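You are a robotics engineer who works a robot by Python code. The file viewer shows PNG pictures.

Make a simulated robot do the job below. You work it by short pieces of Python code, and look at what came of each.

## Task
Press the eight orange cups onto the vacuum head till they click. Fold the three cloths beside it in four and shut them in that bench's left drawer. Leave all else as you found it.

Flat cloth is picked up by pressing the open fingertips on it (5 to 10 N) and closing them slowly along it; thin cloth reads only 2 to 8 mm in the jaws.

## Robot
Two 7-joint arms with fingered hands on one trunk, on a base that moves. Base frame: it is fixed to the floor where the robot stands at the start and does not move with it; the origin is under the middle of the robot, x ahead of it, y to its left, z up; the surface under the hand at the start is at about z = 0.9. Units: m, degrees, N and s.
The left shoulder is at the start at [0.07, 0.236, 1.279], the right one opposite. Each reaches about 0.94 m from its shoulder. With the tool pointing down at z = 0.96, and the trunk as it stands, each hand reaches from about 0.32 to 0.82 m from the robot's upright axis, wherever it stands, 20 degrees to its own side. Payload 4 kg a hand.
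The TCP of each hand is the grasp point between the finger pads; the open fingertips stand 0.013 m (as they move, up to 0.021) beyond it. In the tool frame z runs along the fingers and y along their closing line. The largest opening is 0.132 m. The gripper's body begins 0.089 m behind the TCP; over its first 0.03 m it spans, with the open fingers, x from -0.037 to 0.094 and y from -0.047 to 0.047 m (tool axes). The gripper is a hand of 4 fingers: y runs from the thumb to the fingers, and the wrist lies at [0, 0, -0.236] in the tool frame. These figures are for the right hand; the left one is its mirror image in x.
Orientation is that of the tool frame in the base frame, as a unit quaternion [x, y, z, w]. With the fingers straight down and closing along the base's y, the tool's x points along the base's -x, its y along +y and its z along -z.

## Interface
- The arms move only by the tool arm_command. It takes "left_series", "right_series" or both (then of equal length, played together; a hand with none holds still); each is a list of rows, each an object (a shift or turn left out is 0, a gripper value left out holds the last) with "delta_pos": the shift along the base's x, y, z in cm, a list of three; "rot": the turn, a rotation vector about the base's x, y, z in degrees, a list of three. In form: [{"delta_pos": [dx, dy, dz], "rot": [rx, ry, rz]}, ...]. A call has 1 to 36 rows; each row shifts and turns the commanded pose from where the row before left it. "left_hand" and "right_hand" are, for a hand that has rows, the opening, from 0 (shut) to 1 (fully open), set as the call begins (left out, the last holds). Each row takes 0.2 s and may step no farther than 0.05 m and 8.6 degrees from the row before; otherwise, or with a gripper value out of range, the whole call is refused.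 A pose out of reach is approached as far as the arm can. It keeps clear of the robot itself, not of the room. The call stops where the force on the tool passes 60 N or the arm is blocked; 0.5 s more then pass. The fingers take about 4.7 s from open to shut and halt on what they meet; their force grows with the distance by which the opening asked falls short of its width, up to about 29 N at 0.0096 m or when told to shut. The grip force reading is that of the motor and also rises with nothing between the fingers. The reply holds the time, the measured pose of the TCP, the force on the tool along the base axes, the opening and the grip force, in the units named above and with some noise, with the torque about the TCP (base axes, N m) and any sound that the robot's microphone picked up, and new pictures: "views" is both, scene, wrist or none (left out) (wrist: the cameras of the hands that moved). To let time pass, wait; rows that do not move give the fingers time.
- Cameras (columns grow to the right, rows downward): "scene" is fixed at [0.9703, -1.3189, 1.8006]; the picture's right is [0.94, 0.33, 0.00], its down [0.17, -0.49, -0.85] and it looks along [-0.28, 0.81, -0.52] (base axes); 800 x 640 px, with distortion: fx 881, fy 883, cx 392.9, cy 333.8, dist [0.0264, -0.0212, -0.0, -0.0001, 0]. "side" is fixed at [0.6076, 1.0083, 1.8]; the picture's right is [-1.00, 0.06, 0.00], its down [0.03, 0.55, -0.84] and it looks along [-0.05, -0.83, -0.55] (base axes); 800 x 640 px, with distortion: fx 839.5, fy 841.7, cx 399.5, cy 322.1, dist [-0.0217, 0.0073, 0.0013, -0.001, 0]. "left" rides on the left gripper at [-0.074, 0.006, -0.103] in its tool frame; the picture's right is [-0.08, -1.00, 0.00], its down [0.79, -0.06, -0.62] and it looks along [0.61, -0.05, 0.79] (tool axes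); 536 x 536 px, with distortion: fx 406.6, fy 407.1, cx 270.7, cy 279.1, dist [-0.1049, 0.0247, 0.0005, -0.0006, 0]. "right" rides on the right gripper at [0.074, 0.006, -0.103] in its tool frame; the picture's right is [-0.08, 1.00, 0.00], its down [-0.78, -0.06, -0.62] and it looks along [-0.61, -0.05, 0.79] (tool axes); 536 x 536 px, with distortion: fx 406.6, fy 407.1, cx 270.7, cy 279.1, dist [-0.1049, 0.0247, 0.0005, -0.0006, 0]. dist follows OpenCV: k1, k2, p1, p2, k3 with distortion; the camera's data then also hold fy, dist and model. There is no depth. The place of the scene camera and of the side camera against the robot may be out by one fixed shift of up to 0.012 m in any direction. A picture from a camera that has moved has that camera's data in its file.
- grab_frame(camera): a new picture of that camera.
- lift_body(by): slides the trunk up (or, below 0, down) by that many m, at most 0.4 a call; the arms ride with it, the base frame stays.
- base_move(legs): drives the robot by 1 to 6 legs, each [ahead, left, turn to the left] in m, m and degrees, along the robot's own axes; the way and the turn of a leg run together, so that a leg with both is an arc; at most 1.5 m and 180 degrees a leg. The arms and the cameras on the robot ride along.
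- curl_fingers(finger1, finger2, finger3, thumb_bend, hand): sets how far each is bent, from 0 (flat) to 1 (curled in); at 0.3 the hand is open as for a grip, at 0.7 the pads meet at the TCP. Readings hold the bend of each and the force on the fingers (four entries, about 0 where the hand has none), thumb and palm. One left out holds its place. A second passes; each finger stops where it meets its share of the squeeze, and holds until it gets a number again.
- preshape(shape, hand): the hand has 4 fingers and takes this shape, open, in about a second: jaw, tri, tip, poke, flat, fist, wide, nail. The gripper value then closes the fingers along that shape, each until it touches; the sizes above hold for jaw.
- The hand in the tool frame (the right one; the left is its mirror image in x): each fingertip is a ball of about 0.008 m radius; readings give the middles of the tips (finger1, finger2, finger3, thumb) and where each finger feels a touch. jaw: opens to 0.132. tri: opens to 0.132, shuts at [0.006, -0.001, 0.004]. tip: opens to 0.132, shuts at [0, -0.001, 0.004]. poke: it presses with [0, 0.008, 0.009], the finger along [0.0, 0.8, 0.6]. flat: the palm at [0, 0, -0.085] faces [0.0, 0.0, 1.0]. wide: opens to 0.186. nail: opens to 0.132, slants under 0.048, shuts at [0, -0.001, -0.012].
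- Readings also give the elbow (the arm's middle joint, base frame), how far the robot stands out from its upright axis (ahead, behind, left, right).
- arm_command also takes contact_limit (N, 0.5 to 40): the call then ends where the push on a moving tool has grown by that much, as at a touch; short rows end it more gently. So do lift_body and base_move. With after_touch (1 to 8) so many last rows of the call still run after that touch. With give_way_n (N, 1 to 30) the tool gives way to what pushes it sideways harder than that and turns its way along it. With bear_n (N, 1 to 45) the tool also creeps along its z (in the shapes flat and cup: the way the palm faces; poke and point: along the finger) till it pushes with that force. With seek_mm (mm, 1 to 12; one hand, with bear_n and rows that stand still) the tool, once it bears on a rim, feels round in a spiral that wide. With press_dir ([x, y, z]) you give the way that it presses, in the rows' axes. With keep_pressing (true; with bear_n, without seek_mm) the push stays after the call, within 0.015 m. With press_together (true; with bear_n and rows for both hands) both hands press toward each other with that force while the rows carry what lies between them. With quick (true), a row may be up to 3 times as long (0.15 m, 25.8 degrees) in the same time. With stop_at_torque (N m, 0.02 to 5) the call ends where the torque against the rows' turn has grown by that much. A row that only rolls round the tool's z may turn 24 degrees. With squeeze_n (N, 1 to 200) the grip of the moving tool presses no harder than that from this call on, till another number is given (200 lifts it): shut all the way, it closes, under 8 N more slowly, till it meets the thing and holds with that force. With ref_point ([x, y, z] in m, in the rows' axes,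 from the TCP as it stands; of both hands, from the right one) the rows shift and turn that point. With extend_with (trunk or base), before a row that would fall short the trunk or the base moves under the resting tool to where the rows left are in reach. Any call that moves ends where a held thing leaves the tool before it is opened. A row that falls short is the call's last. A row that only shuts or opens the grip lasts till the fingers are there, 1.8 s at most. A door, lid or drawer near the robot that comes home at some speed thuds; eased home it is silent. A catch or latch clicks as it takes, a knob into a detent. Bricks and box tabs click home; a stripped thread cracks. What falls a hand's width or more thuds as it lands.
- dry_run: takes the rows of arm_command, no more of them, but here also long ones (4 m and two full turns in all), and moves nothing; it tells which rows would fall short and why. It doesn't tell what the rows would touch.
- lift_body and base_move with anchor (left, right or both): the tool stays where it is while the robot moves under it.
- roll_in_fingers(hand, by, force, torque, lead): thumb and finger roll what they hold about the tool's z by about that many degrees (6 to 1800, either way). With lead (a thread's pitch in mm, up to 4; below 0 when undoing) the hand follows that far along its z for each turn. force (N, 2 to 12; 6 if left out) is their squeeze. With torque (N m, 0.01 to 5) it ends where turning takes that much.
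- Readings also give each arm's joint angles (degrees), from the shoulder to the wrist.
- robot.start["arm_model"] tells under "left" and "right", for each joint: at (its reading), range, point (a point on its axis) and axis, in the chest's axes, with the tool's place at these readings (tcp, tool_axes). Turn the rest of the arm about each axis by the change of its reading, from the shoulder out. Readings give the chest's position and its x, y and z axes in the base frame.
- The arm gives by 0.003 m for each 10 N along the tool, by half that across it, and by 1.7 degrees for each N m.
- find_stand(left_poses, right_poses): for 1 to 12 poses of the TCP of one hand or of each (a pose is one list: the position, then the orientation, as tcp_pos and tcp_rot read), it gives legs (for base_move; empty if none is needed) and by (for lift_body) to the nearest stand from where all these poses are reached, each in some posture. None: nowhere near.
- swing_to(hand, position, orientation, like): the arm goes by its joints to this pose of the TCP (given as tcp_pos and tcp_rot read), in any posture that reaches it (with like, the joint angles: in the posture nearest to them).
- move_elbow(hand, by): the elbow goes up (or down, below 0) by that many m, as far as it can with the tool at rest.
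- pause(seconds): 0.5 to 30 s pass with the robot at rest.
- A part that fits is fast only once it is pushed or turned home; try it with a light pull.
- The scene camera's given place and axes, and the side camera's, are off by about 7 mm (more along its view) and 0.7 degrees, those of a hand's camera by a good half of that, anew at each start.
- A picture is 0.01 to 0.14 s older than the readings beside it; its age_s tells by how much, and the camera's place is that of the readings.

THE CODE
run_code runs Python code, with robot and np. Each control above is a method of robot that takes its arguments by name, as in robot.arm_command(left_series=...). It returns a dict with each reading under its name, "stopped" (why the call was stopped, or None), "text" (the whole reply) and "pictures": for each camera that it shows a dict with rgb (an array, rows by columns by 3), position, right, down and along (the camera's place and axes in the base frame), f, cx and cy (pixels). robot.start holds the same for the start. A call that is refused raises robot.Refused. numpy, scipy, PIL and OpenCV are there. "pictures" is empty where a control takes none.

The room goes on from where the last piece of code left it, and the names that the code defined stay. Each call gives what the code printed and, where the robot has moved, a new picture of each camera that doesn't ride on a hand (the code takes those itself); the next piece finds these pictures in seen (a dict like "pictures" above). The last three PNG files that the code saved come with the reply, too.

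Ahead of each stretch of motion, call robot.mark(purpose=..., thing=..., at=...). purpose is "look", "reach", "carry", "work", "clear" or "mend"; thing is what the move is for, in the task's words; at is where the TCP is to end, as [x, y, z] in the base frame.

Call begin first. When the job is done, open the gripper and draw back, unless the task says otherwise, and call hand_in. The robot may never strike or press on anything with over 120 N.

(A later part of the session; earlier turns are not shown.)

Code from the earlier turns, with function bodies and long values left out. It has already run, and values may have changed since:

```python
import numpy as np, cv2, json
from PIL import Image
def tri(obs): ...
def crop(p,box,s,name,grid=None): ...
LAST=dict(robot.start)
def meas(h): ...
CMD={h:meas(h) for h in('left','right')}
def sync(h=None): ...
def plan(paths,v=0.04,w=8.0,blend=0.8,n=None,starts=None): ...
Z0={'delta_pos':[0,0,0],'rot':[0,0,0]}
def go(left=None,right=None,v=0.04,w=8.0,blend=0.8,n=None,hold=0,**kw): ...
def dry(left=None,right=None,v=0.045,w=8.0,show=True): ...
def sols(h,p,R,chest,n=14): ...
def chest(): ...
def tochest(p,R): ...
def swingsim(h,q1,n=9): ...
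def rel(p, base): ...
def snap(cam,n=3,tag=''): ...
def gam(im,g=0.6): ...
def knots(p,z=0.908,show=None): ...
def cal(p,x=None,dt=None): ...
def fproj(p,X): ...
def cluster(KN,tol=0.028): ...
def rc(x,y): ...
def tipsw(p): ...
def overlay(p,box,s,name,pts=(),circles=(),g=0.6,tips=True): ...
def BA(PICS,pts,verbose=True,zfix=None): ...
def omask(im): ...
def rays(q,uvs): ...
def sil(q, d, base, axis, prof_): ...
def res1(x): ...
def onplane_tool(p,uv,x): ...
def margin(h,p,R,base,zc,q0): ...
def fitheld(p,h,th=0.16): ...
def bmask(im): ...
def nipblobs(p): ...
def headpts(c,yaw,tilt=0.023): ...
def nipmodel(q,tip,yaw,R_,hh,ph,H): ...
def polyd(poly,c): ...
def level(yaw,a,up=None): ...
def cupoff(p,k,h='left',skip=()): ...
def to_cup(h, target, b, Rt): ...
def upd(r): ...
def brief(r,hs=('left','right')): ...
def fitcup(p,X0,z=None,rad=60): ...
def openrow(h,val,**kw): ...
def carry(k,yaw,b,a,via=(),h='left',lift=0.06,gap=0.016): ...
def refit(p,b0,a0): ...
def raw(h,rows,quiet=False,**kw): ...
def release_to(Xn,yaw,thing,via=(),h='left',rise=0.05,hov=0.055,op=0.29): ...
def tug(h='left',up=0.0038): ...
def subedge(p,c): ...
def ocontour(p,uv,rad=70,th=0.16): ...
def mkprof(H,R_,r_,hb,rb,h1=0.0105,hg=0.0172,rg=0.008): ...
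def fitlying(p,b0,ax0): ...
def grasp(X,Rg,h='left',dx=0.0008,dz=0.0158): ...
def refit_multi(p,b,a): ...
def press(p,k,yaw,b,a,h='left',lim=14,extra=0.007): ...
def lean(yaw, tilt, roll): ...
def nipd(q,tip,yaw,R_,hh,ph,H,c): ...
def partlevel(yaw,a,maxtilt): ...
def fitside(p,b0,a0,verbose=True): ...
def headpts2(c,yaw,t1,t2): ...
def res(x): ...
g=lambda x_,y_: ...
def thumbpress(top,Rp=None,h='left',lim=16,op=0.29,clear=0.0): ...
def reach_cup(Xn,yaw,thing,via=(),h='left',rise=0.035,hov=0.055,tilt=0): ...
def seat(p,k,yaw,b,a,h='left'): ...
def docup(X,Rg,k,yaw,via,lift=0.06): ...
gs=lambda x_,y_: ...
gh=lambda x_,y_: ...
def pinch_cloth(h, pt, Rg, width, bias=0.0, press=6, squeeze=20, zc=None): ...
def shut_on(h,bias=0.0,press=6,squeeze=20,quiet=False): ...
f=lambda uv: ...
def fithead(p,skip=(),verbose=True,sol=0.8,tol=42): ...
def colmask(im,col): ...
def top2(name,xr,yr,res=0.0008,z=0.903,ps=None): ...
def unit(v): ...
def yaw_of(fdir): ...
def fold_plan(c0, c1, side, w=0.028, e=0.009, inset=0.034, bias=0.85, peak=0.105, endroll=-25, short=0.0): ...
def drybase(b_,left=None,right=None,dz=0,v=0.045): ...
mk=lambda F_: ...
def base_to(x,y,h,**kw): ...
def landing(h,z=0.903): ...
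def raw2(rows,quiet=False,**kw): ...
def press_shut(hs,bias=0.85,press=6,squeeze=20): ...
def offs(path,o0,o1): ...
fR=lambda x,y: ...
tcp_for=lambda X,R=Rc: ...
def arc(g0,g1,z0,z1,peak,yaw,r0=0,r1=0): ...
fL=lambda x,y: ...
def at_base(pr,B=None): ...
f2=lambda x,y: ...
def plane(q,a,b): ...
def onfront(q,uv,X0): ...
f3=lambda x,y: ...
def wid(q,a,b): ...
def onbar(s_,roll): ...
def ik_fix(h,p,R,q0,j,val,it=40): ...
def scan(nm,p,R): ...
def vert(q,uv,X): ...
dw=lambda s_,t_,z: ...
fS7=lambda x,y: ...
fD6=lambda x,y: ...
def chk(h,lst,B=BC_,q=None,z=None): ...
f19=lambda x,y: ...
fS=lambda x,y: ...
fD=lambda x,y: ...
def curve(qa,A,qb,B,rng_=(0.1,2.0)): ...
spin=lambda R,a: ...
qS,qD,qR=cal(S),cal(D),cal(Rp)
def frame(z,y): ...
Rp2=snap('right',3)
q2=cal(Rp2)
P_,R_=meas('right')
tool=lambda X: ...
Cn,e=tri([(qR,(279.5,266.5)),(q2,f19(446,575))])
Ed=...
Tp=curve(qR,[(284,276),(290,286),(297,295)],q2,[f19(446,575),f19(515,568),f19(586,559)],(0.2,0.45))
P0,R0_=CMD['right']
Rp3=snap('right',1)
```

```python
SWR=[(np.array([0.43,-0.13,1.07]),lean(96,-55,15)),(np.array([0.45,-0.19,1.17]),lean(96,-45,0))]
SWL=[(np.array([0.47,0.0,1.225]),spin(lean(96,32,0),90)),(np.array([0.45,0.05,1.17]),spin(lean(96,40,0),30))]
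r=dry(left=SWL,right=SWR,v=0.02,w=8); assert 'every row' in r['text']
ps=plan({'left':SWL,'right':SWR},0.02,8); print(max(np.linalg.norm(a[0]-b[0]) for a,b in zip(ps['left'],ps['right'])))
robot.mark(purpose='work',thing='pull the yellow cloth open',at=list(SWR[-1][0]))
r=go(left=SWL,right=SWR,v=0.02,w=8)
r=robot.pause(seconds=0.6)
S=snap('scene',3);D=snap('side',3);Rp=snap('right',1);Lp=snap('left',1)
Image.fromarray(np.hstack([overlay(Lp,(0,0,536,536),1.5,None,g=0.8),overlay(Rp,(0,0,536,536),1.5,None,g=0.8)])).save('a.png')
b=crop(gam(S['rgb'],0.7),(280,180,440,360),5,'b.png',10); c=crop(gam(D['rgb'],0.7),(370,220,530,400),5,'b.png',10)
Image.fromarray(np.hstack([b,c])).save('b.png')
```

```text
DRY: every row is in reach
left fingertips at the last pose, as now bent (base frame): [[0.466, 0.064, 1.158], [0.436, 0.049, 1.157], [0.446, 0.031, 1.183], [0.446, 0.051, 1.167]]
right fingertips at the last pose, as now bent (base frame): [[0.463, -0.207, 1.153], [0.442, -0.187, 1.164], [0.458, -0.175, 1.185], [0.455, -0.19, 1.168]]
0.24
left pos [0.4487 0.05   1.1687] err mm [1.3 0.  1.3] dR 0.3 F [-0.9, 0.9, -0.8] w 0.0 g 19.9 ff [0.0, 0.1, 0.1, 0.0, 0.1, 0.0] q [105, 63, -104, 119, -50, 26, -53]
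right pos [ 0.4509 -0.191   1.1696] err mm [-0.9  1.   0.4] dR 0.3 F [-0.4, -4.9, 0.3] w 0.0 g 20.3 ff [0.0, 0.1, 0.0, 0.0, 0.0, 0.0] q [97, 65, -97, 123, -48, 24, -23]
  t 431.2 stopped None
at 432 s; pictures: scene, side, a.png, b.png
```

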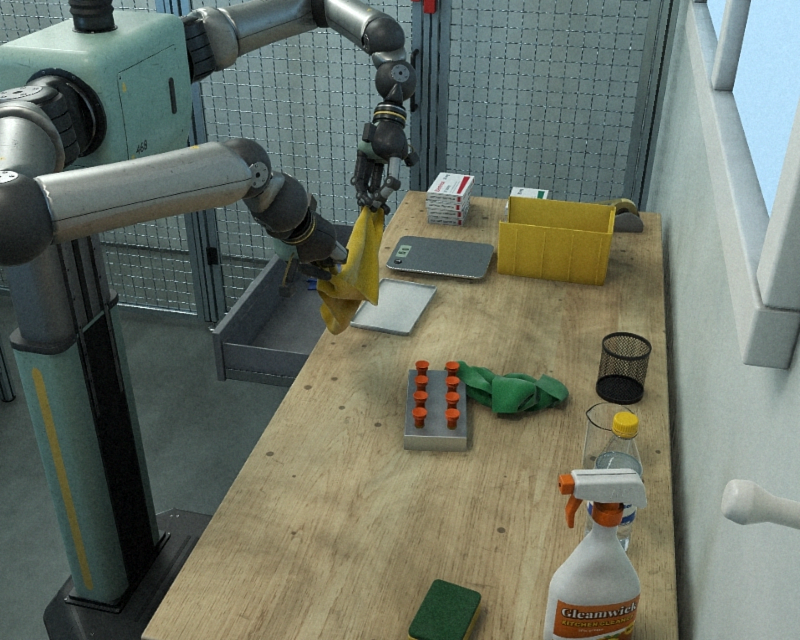

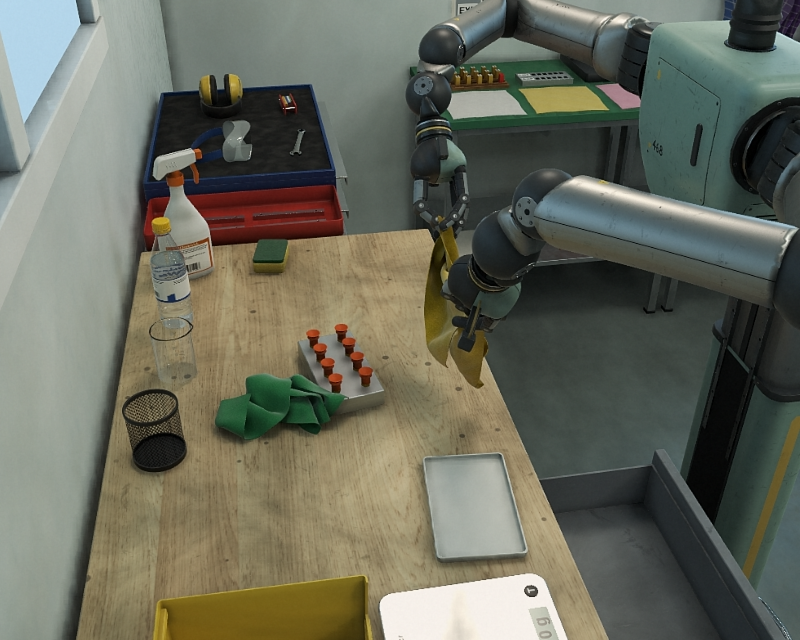

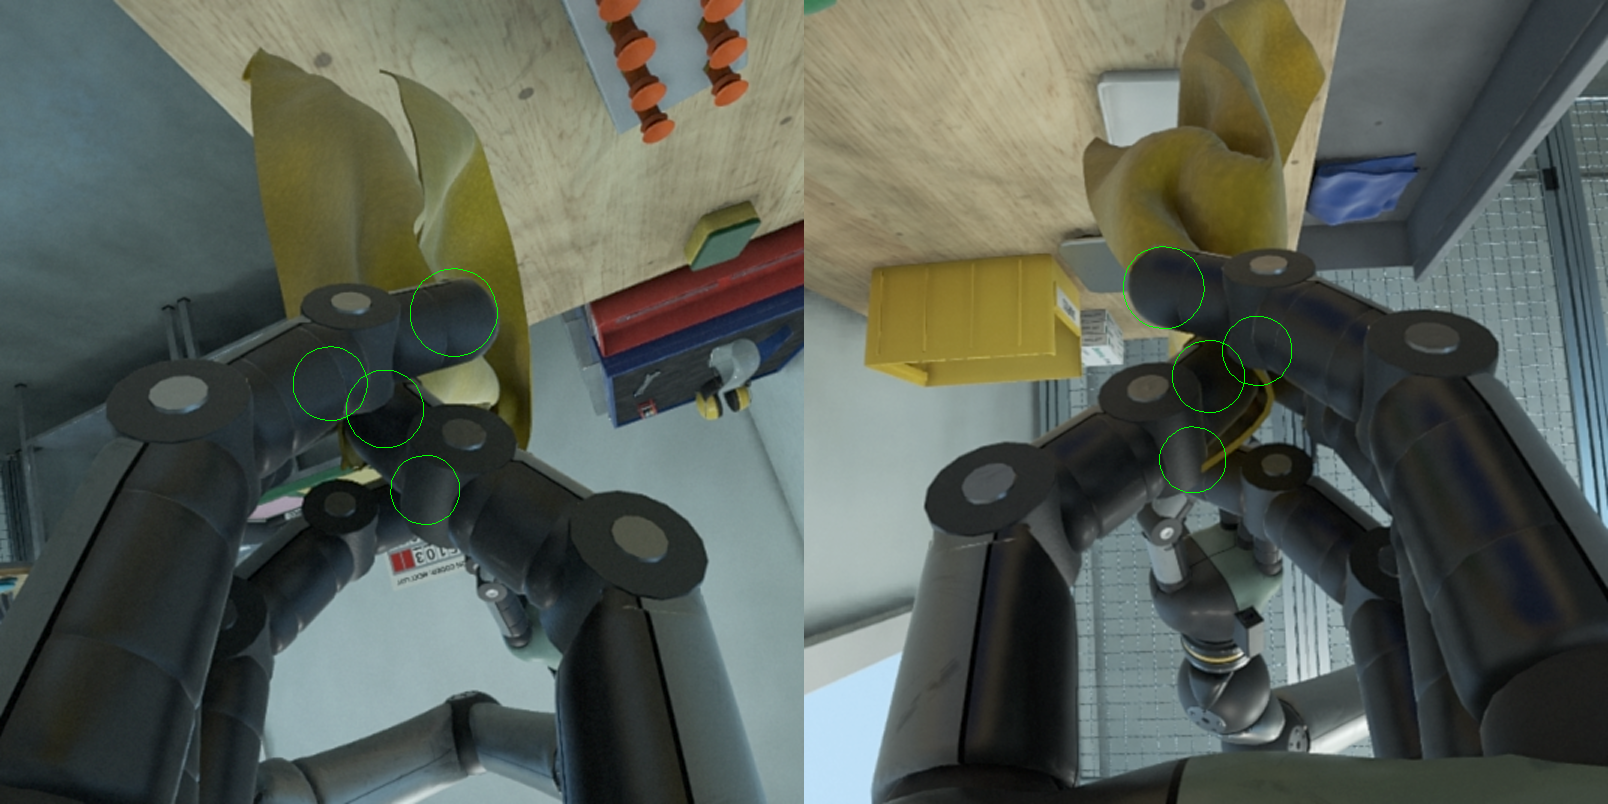

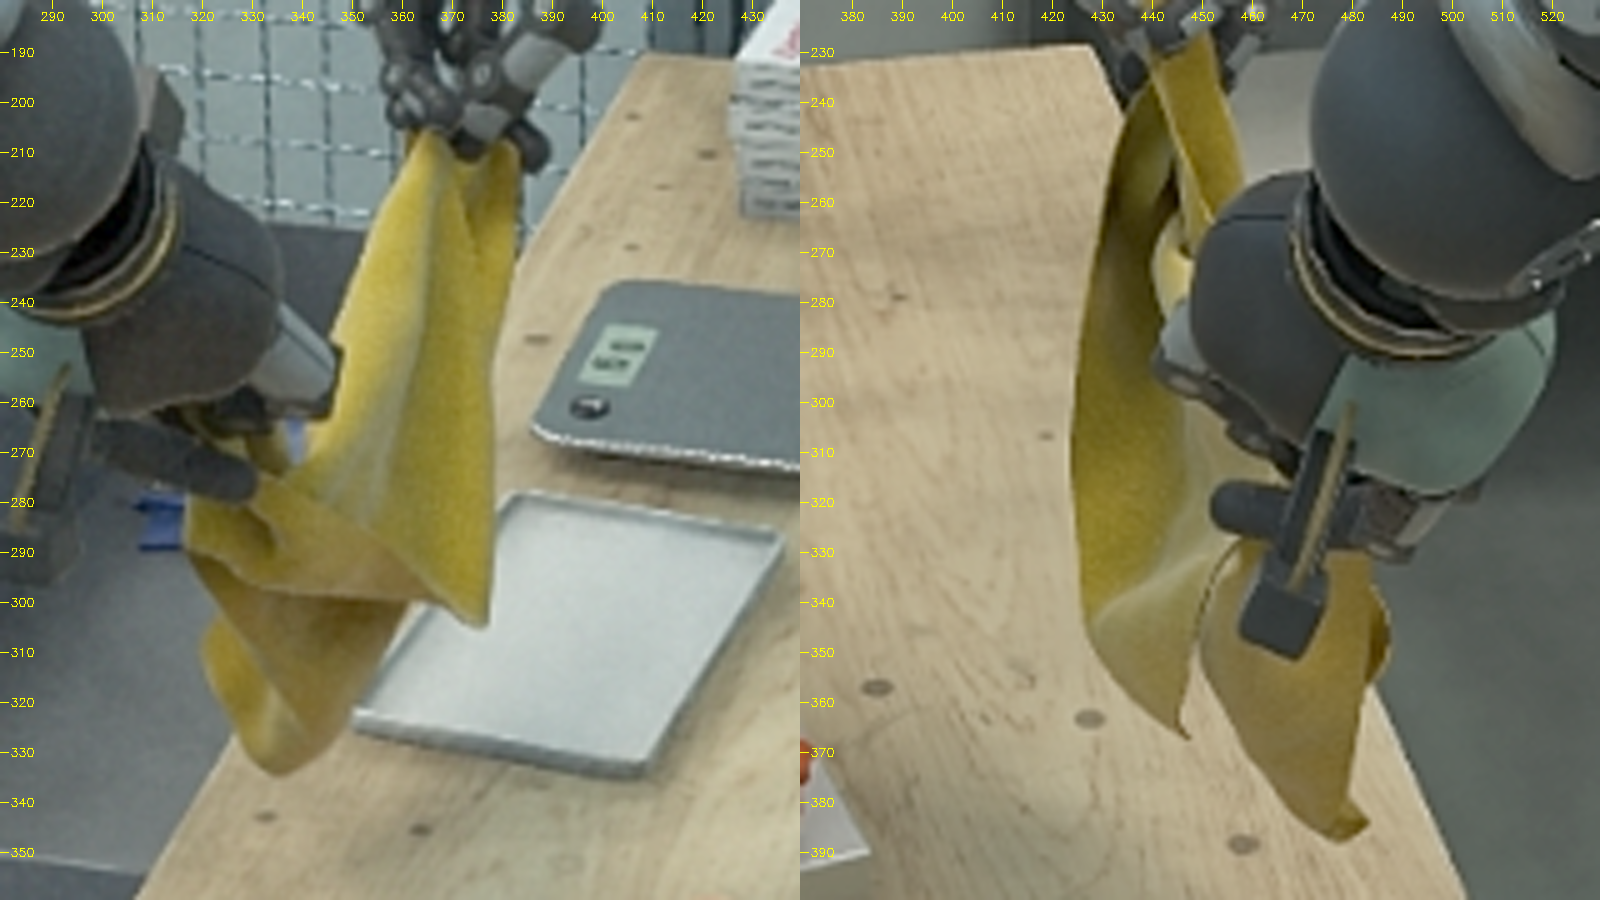

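```python
r=go(right=[(CMD['right'][0]+[0,-0.04,0],None)],left=[(CMD['left'][0]+[0,0.04,0],None)],v=0.005,contact_limit=2.0)
sync(); print(np.linalg.norm(CMD['left'][0]-CMD['right'][0]))
S=snap('scene',3);D=snap('side',3);Rp=snap('right',1);Lp=snap('left',1)
Image.fromarray(np.hstack([overlay(Lp,(0,0,536,536),1.5,None,g=0.8),overlay(Rp,(0,0,536,536),1.5,None,g=0.8)])).save('a.png')
b=crop(gam(S['rgb'],0.7),(280,180,440,360),5,'b.png',10); c=crop(gam(D['rgb'],0.7),(370,220,530,400),5,'b.png',10)
Image.fromarray(np.hstack([b,c])).save('b.png')
```

```text
left pos [0.4491 0.0902 1.1684] err mm [ 0.9 -0.2  1.6] dR 0.3 F [-0.2, -0.6, 0.1] w 0.0 g 19.7 ff [0.0, 0.0, 0.0, 0.0, 0.0, 0.1] q [107, 66, -107, 117, -52, 30, -59]
right pos [ 0.4511 -0.2314  1.169 ] err mm [-1.1  1.4  1. ] dR 0.3 F [-0.2, 0.5, -0.2] w 0.0 g 19.4 ff [0.0, 0.0, 0.0, 0.0, 0.0, 0.0] q [100, 71, -100, 122, -49, 28, -28]
  t 435.1 stopped None 
0.32160677853552777
at 435 s; pictures: scene, side, a.png, b.png
```

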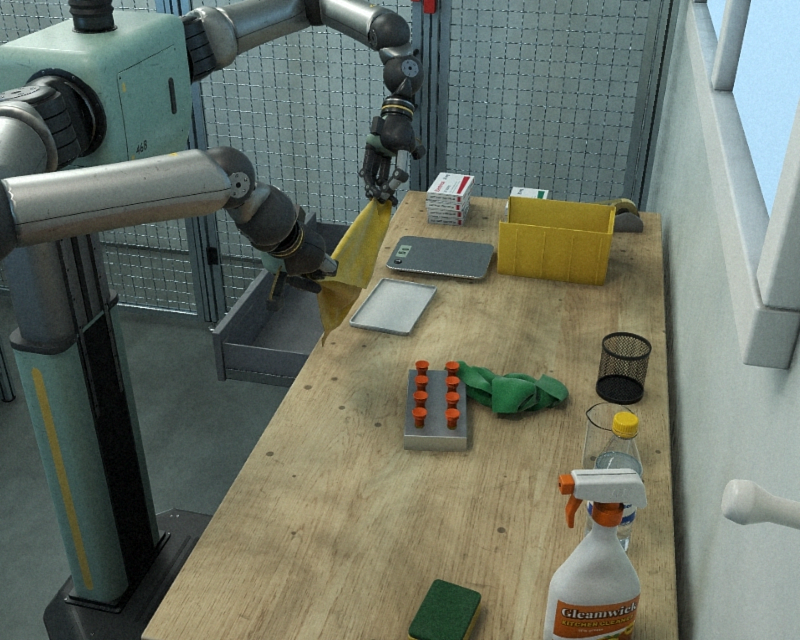

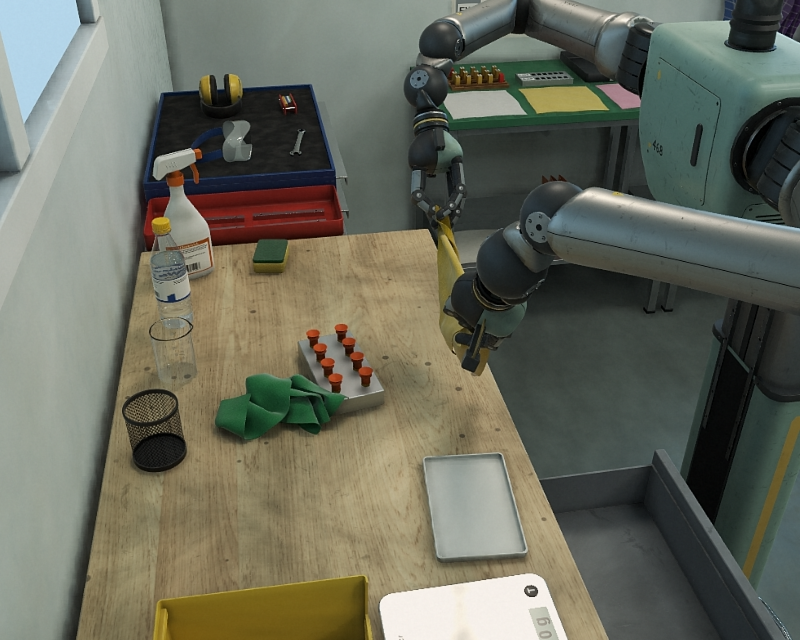

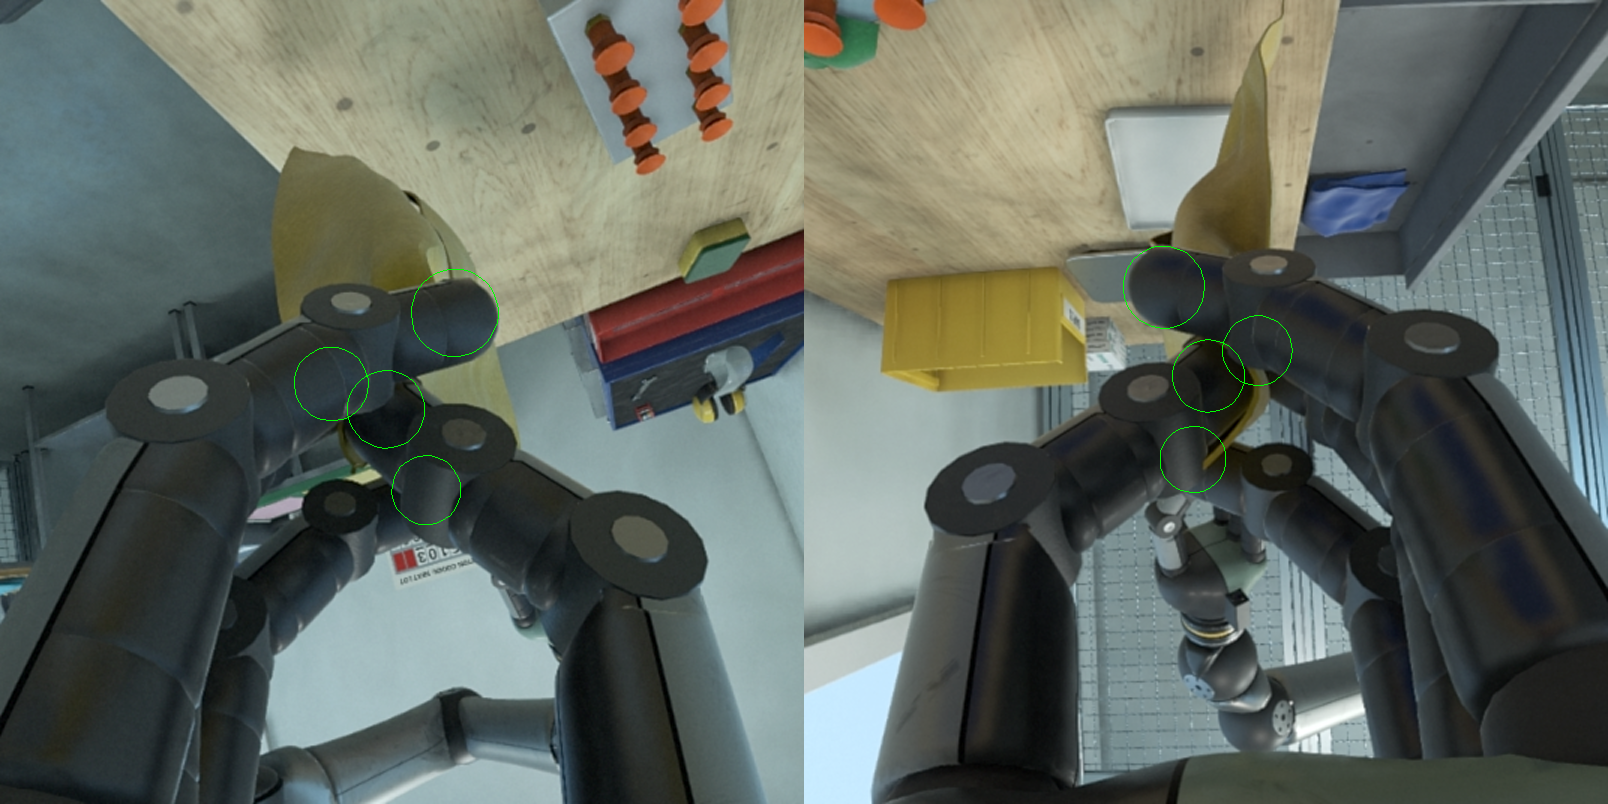

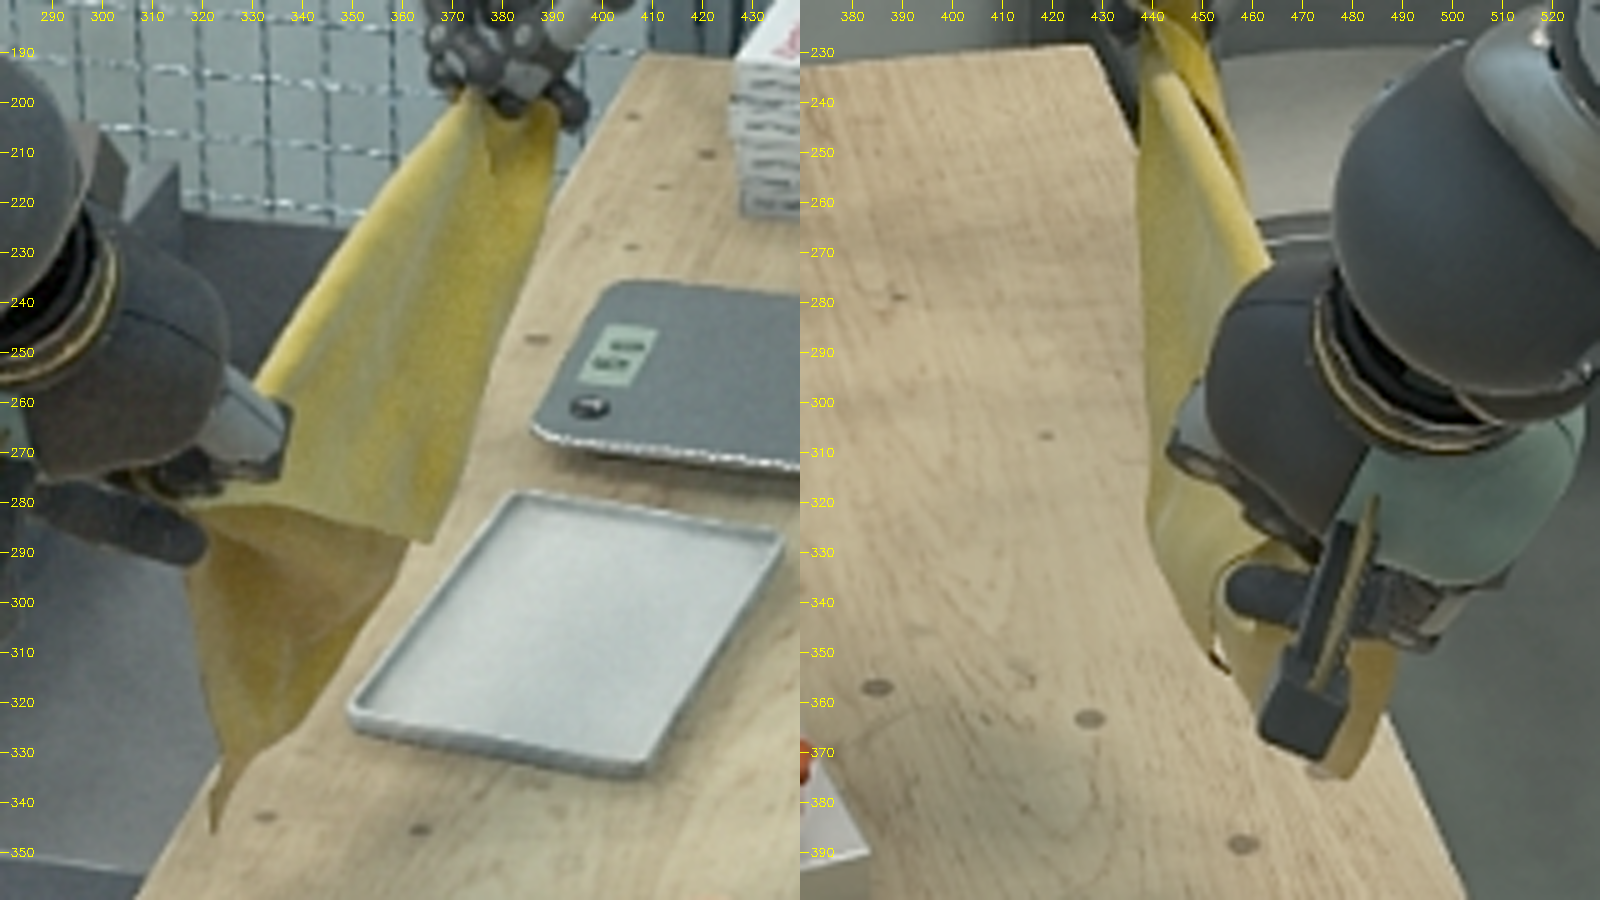

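```python
SWR=[(np.array([0.46,-0.20,1.24]),lean(96,-45,0)),(np.array([0.465,-0.17,1.295]),lean(96,-45,0))]
SWL=[(np.array([0.455,0.055,1.11]),spin(lean(96,45,0),15)),(np.array([0.46,-0.03,1.035]),lean(96,50,0))]
OUT=[(np.array([0.455,0.05,1.07]),lean(96,55,0))]
r=dry(left=SWL+OUT,right=SWR,v=0.02,w=8); assert 'every row' in r['text']
ps=plan({'left':SWL,'right':SWR},0.02,8); print(max(np.linalg.norm(a[0]-b[0]) for a,b in zip(ps['left'],ps['right'])))
robot.mark(purpose='work',thing='hang the yellow cloth from its corner',at=list(SWR[-1][0]))
r=go(left=SWL,right=SWR,v=0.025,w=8,quiet=True)
r=raw('left',[Z0]*3,left_hand=0.04/0.132,quiet=True)
r=go(left=OUT,v=0.02)
r=robot.pause(seconds=1.0)
S=snap('scene',3);D=snap('side',3);Rp=snap('right',1);Lp=snap('left',2)
Image.fromarray(np.hstack([overlay(Lp,(0,0,536,536),1.7,None,g=0.8),overlay(Rp,(0,0,536,536),1.7,None,g=0.8)])).save('a.png')
b=crop(gam(S['rgb'],0.7),(270,170,430,400),4,'b.png',10); c=crop(gam(D['rgb'],0.7),(370,160,530,390),4,'b.png',10)
Image.fromarray(np.hstack([b,c])).save('b.png')
```

```text
DRY: every row is in reach
left fingertips at the last pose, as now bent (base frame): [[0.461, 0.064, 1.051], [0.441, 0.042, 1.065], [0.463, 0.037, 1.088], [0.452, 0.05, 1.07]]
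right fingertips at the last pose, as now bent (base frame): [[0.477, -0.186, 1.279], [0.455, -0.165, 1.289], [0.472, -0.153, 1.312], [0.468, -0.17, 1.295]]
0.31609673020873136
left pos [0.455  0.0503 1.0695] err mm [-0.  -0.3  0.5] dR 0.6 F [-0.7, -0.4, -0.3] w 0.0408 g 0.1 ff [0.0, 0.0, 0.0, 0.0, 0.0, 0.0] q [86, 65, -108, 111, -29, 28, -38]
  t 440.9 stopped None
at 444 s; pictures: scene, side, a.png, b.png
```

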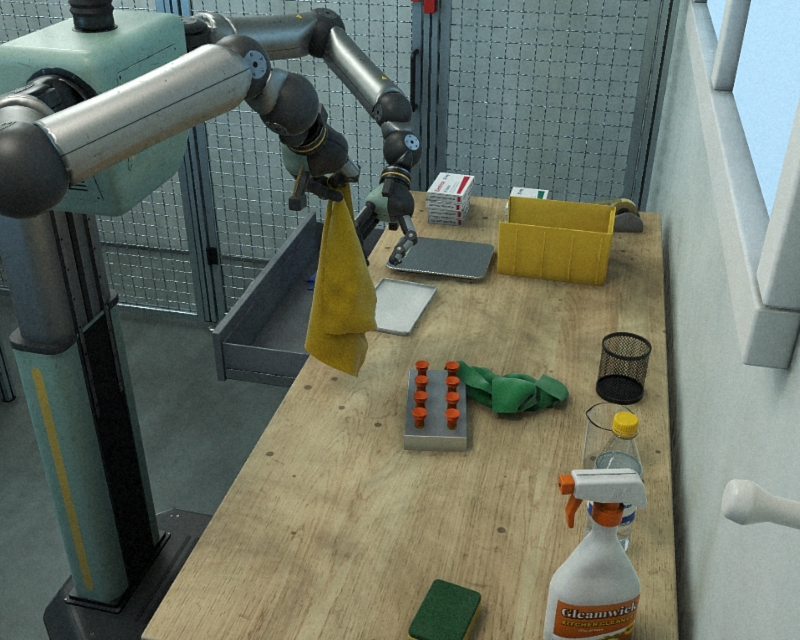

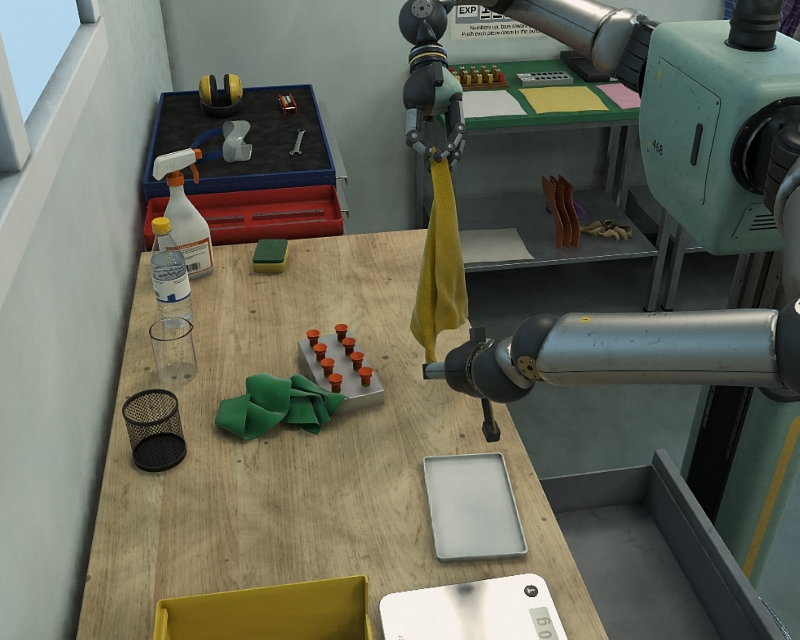

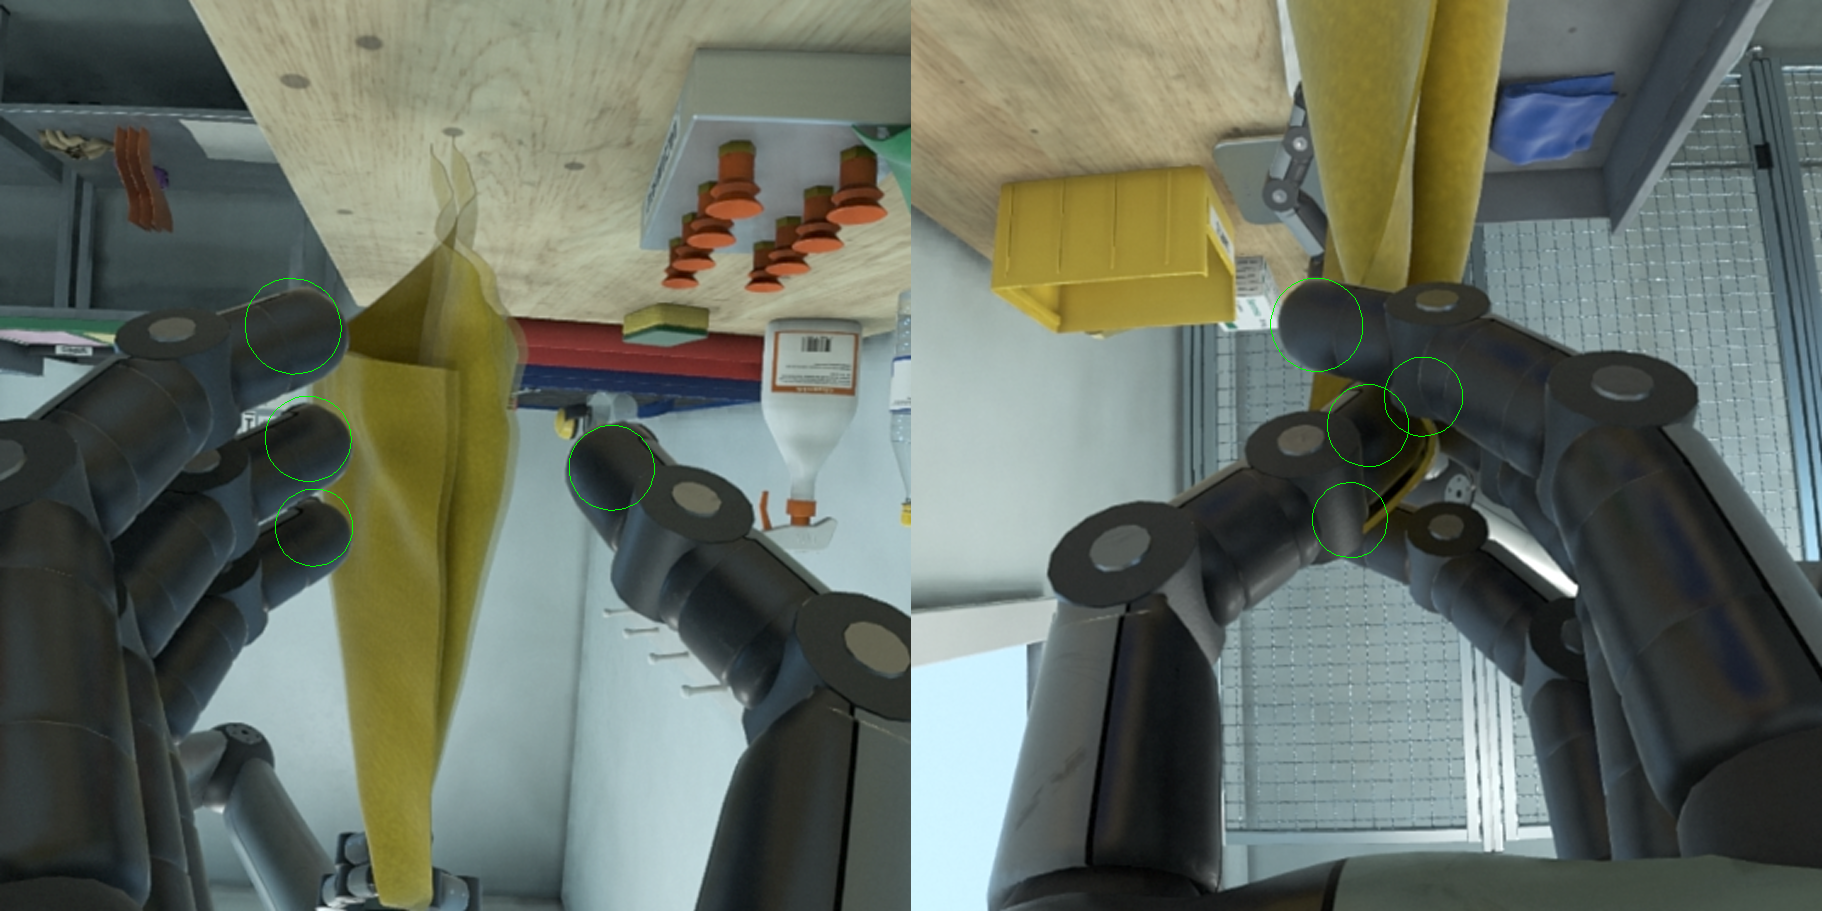

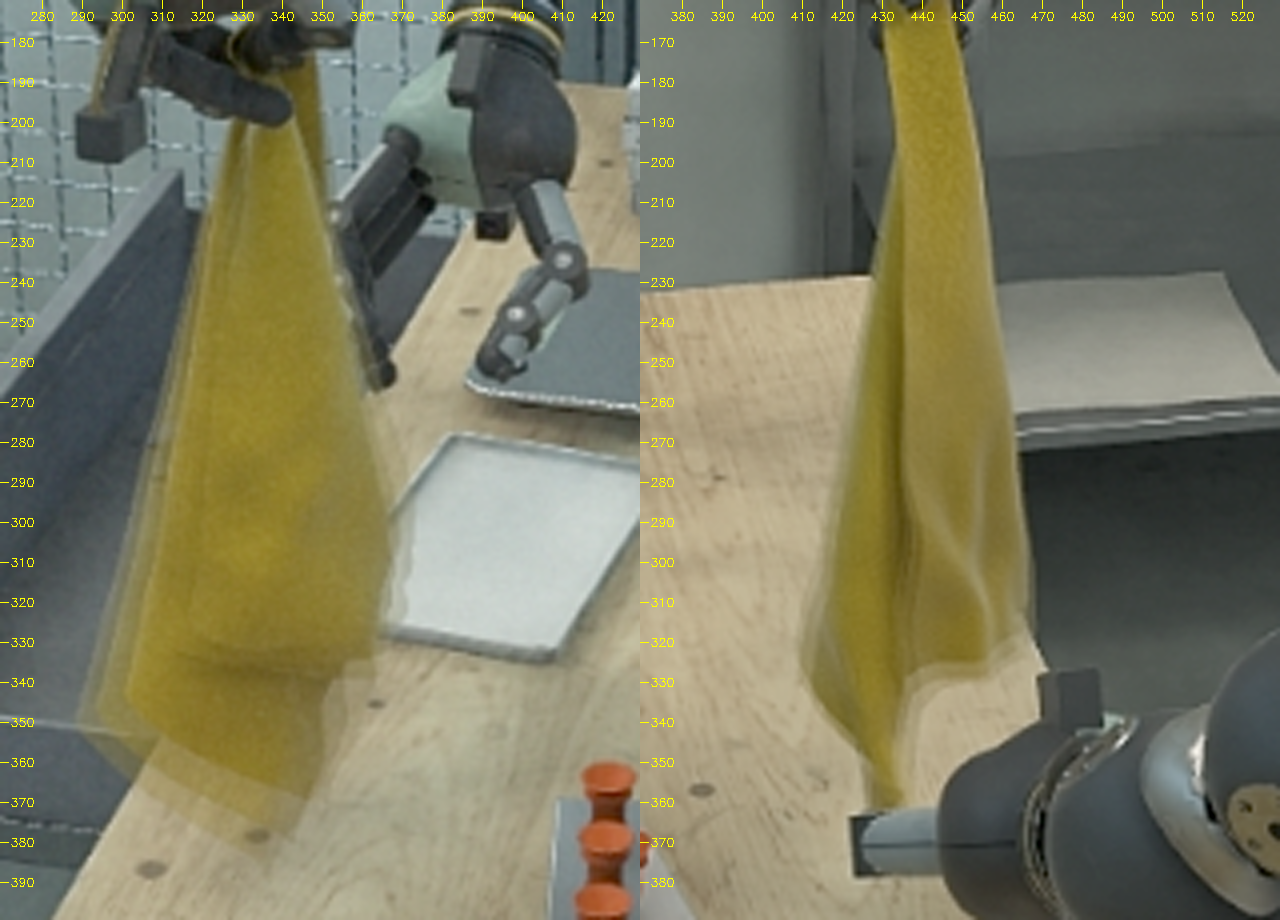

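```python
r=robot.pause(seconds=2.0)
S=snap('scene',3);D=snap('side',3);Rp=snap('right',1);Lp=snap('left',2)
overlay(Lp,(130,50,400,450),3,'a.png',g=0.7)
b=crop(gam(S['rgb'],0.7),(270,170,430,400),4,'b.png',10); c=crop(gam(D['rgb'],0.7),(370,160,530,390),4,'b.png',10)
Image.fromarray(np.hstack([b,c])).save('b.png')
```

```text
at 450 s; pictures: scene, side, a.png, b.png
```

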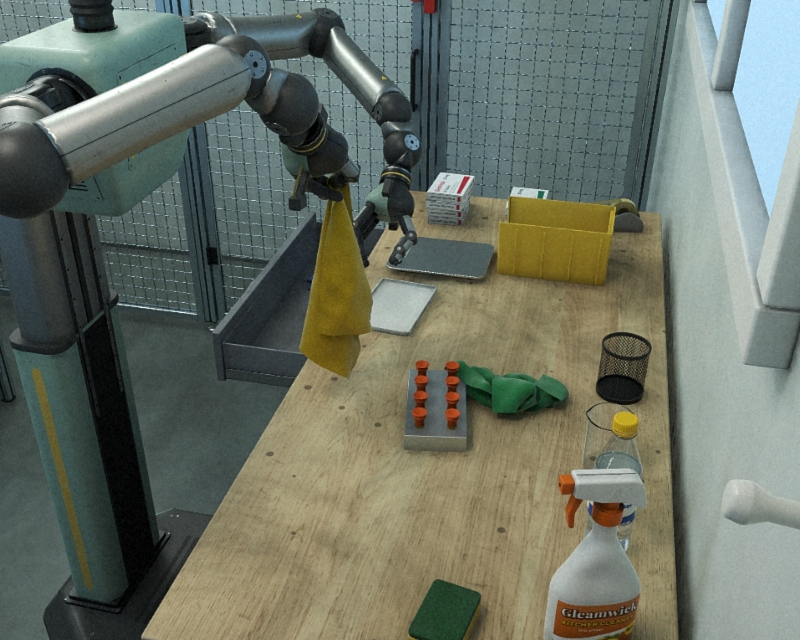

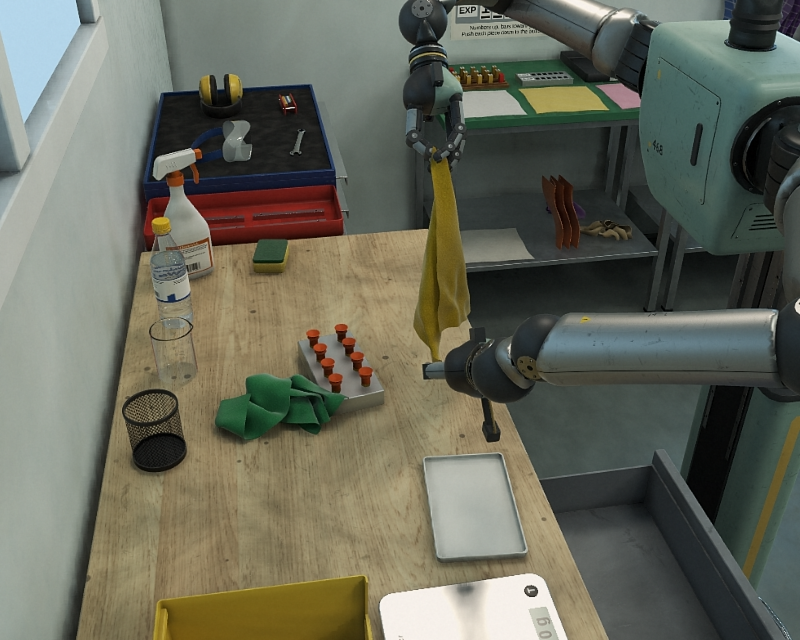

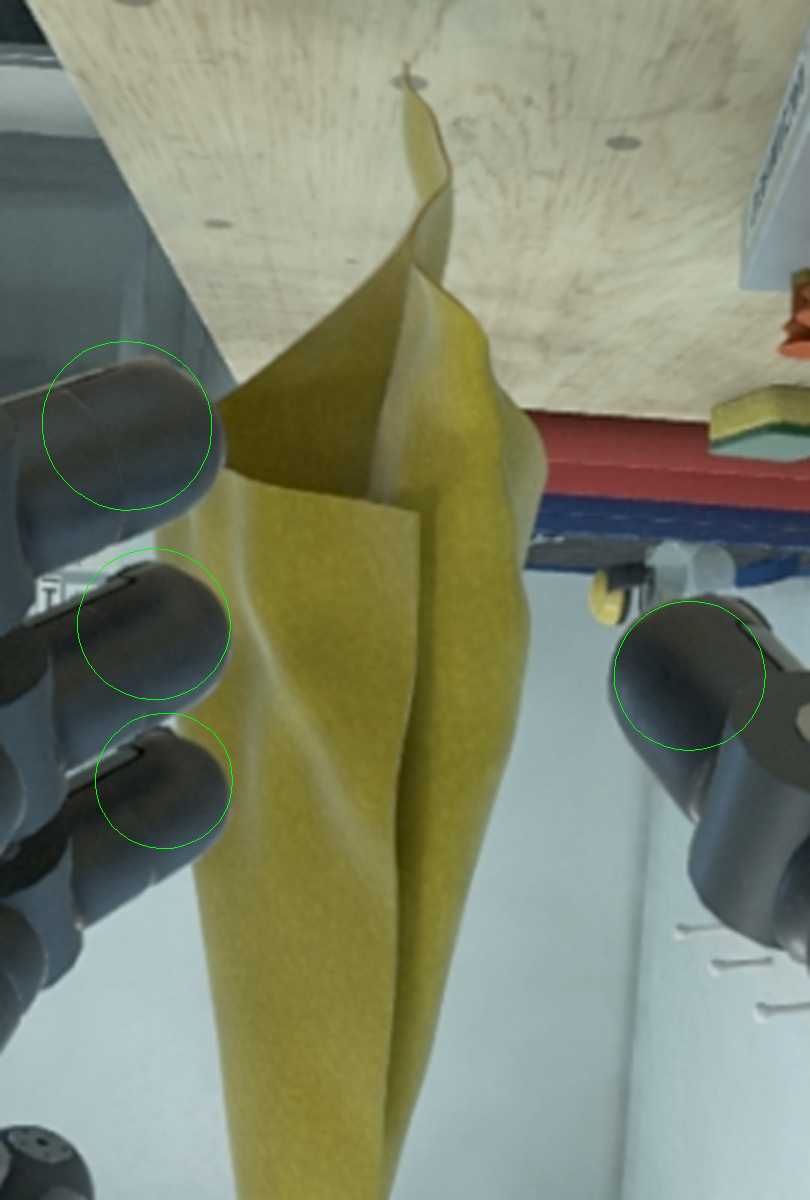

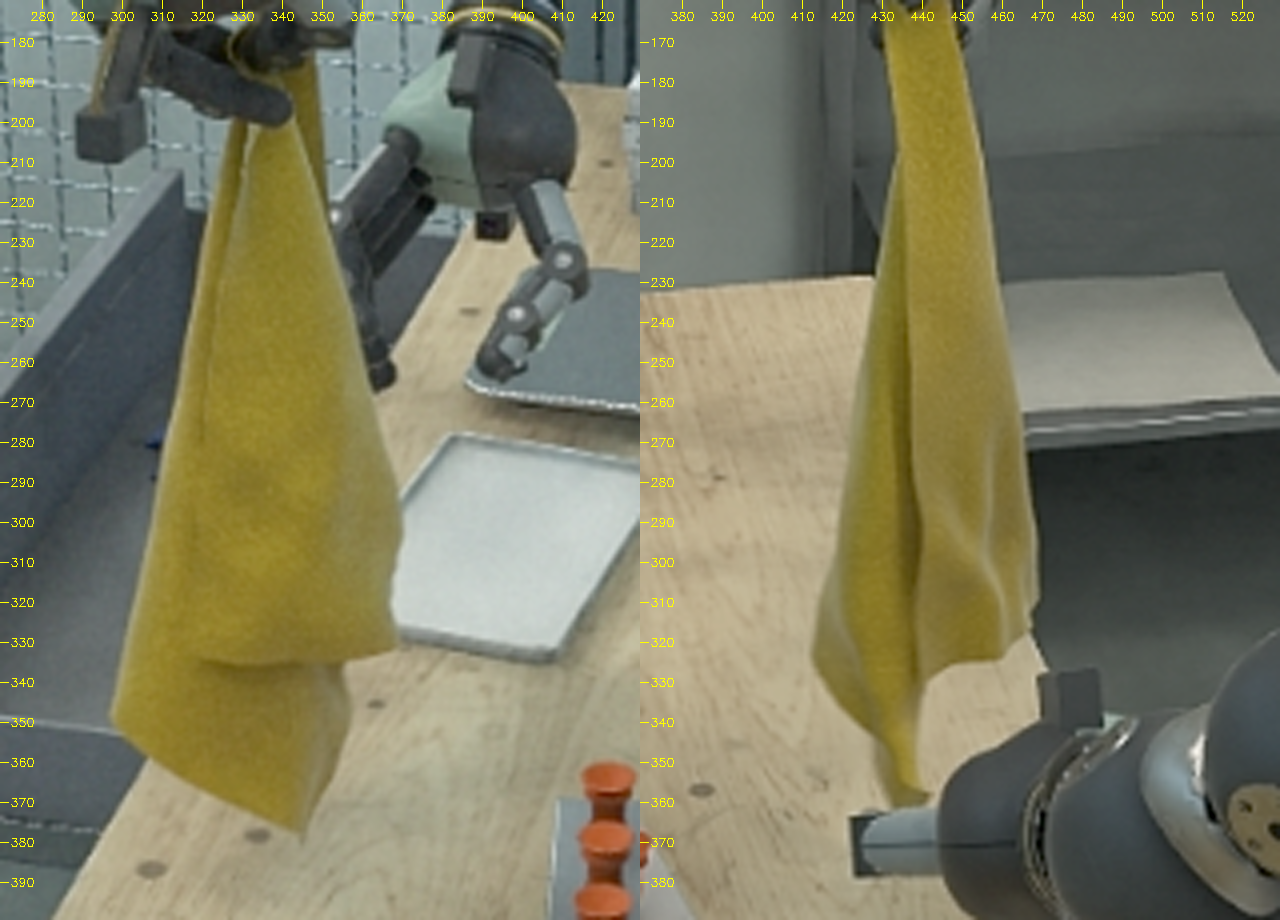

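```python
qS,qD,qL=cal(S),cal(D),cal(Lp)
fL=lambda x,y:(130+(x+.5)/3-.5,50+(y+.5)/3-.5); fS=lambda x,y:(270+(x+.5)/4-.5,170+(y+.5)/4-.5); fD=lambda x,y:(370+(x-640+.5)/4-.5,160+(y+.5)/4-.5)
print('A',tri([(qL,fL(420,513)),(qD,fD(922,683))]))
print('tip',tri([(qL,fL(406,62)),(qS,fS(302,840))]))
print('A lower edge'); curve(qL,[fL(*p) for p in [(380,506),(330,496),(280,486),(230,470)]],qD,[fD(*p) for p in [(922,683),(940,668),(965,661),(1000,658),(1020,640),(1033,620)]],(0.2,0.5))
print('fold far bottom',tri([(qL,fL(528,600)),(qD,fD(814,655))]),tri([(qL,fL(545,460)),(qD,fD(814,655))]),tri([(qS,fS(399,652)),(qD,fD(814,655))]))
print('panel edge'); curve(qL,[fL(*p) for p in [(230,395),(300,340),(370,285),(410,240)]],qS,[fS(*p) for p in [(110,715),(150,755),(220,795),(302,840)]],(0.2,0.5))
print(meas('right')[0])
```

```text
A (array([ 0.47150087, -0.09020725,  1.04089475]), [0.0035, 0.0035])
tip (array([ 0.46677887, -0.13953876,  0.91856671]), [0.0054, 0.0054])
A lower edge
[ 0.467 -0.099  1.038] 0.03
[ 0.456 -0.114  1.034] 0.06
[ 0.445 -0.121  1.032] 0.02
[ 0.433 -0.128  1.028] 0.07
fold far bottom (array([ 0.5070128 , -0.10052149,  1.05444163]), [0.0049, 0.0049]) (array([ 0.5110949 , -0.14245962,  1.02034539]), [0.0046, 0.0046]) (array([ 0.50820604, -0.1393987 ,  1.02541222]), [0.0004, 0.0004])
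panel edge
[ 0.43  -0.209  0.995] 0.04
[ 0.451 -0.2    0.978] 0.1
[ 0.47  -0.191  0.962] 0.14
[ 0.481 -0.182  0.95 ] 0.88
[ 0.4659 -0.1703  1.2949]
at 450 s; pictures: none, as the robot has not moved
```

```python
dzc=0.022; CA=np.array([0.4715,-0.090,1.041-dzc])
Rg=lean(66,72,5); za=Rg.apply([0,0,1]); print(za.round(2),Rg.apply([0,1,0]).round(2))
gp=CA+np.array([-0.55,-0.83,0])*0.017+np.array([0,-0.26,0.97])*0.028
pre=gp-za*0.058
r=dry(left=[(pre,Rg),(gp,None)],right=[(CMD['right'][0]-[0,0,dzc],None)],v=0.02); assert 'every row' in r['text']
robot.mark(purpose='reach',thing='neighbouring corner of the yellow cloth',at=list(gp.round(3)))
r=go(left=[(pre,Rg)],right=[(CMD['right'][0]-[0,0,dzc],None)],v=0.02,w=6,left_hand=0.028/0.132)
r=robot.pause(seconds=0.8)
S=snap('scene',2);D=snap('side',2);Lp2=snap('left',2)
overlay(Lp2,(0,0,536,536),1.9,'a.png',g=0.7,pts=[CA,gp])
b=crop(gam(S['rgb'],0.7),(270,170,430,400),4,'b.png',10); c=crop(gam(D['rgb'],0.7),(370,160,530,390),4,'b.png',10)
Image.fromarray(np.hstack([b,c])).save('b.png')
```

```text
[-0.41 -0.86 -0.31] [-0.91  0.41  0.09]
DRY: every row is in reach
left fingertips at the last pose, as now bent (base frame): [[0.436, -0.097, 1.025], [0.435, -0.105, 1.047], [0.434, -0.112, 1.069], [0.488, -0.126, 1.042]]
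right fingertips at the last pose, as now bent (base frame): [[0.477, -0.186, 1.257], [0.456, -0.165, 1.267], [0.472, -0.153, 1.289], [0.468, -0.169, 1.272]]
left pos [ 0.4859 -0.0622  1.0637] err mm [0.1 0.6 0.3] dR 0.4 F [-0.6, -0.9, -0.3] w 0.0285 g 0.0 ff [0.1, 0.0, 0.1, 0.0, 0.0, 0.0] q [82, 31, -111, 74, -30, 68, -49]
right pos [ 0.4653 -0.171   1.2736] err mm [-0.3  1.  -0.6] dR 0.3 F [0.1, -0.1, -0.4] w 0.0 g 20.7 ff [0.1, 0.1, 0.0, 0.0, 0.0, 0.0] q [108, 61, -92, 120, -53, 32, -13]
  t 452.4 stopped None
at 453 s; pictures: scene, side, a.png, b.png
```

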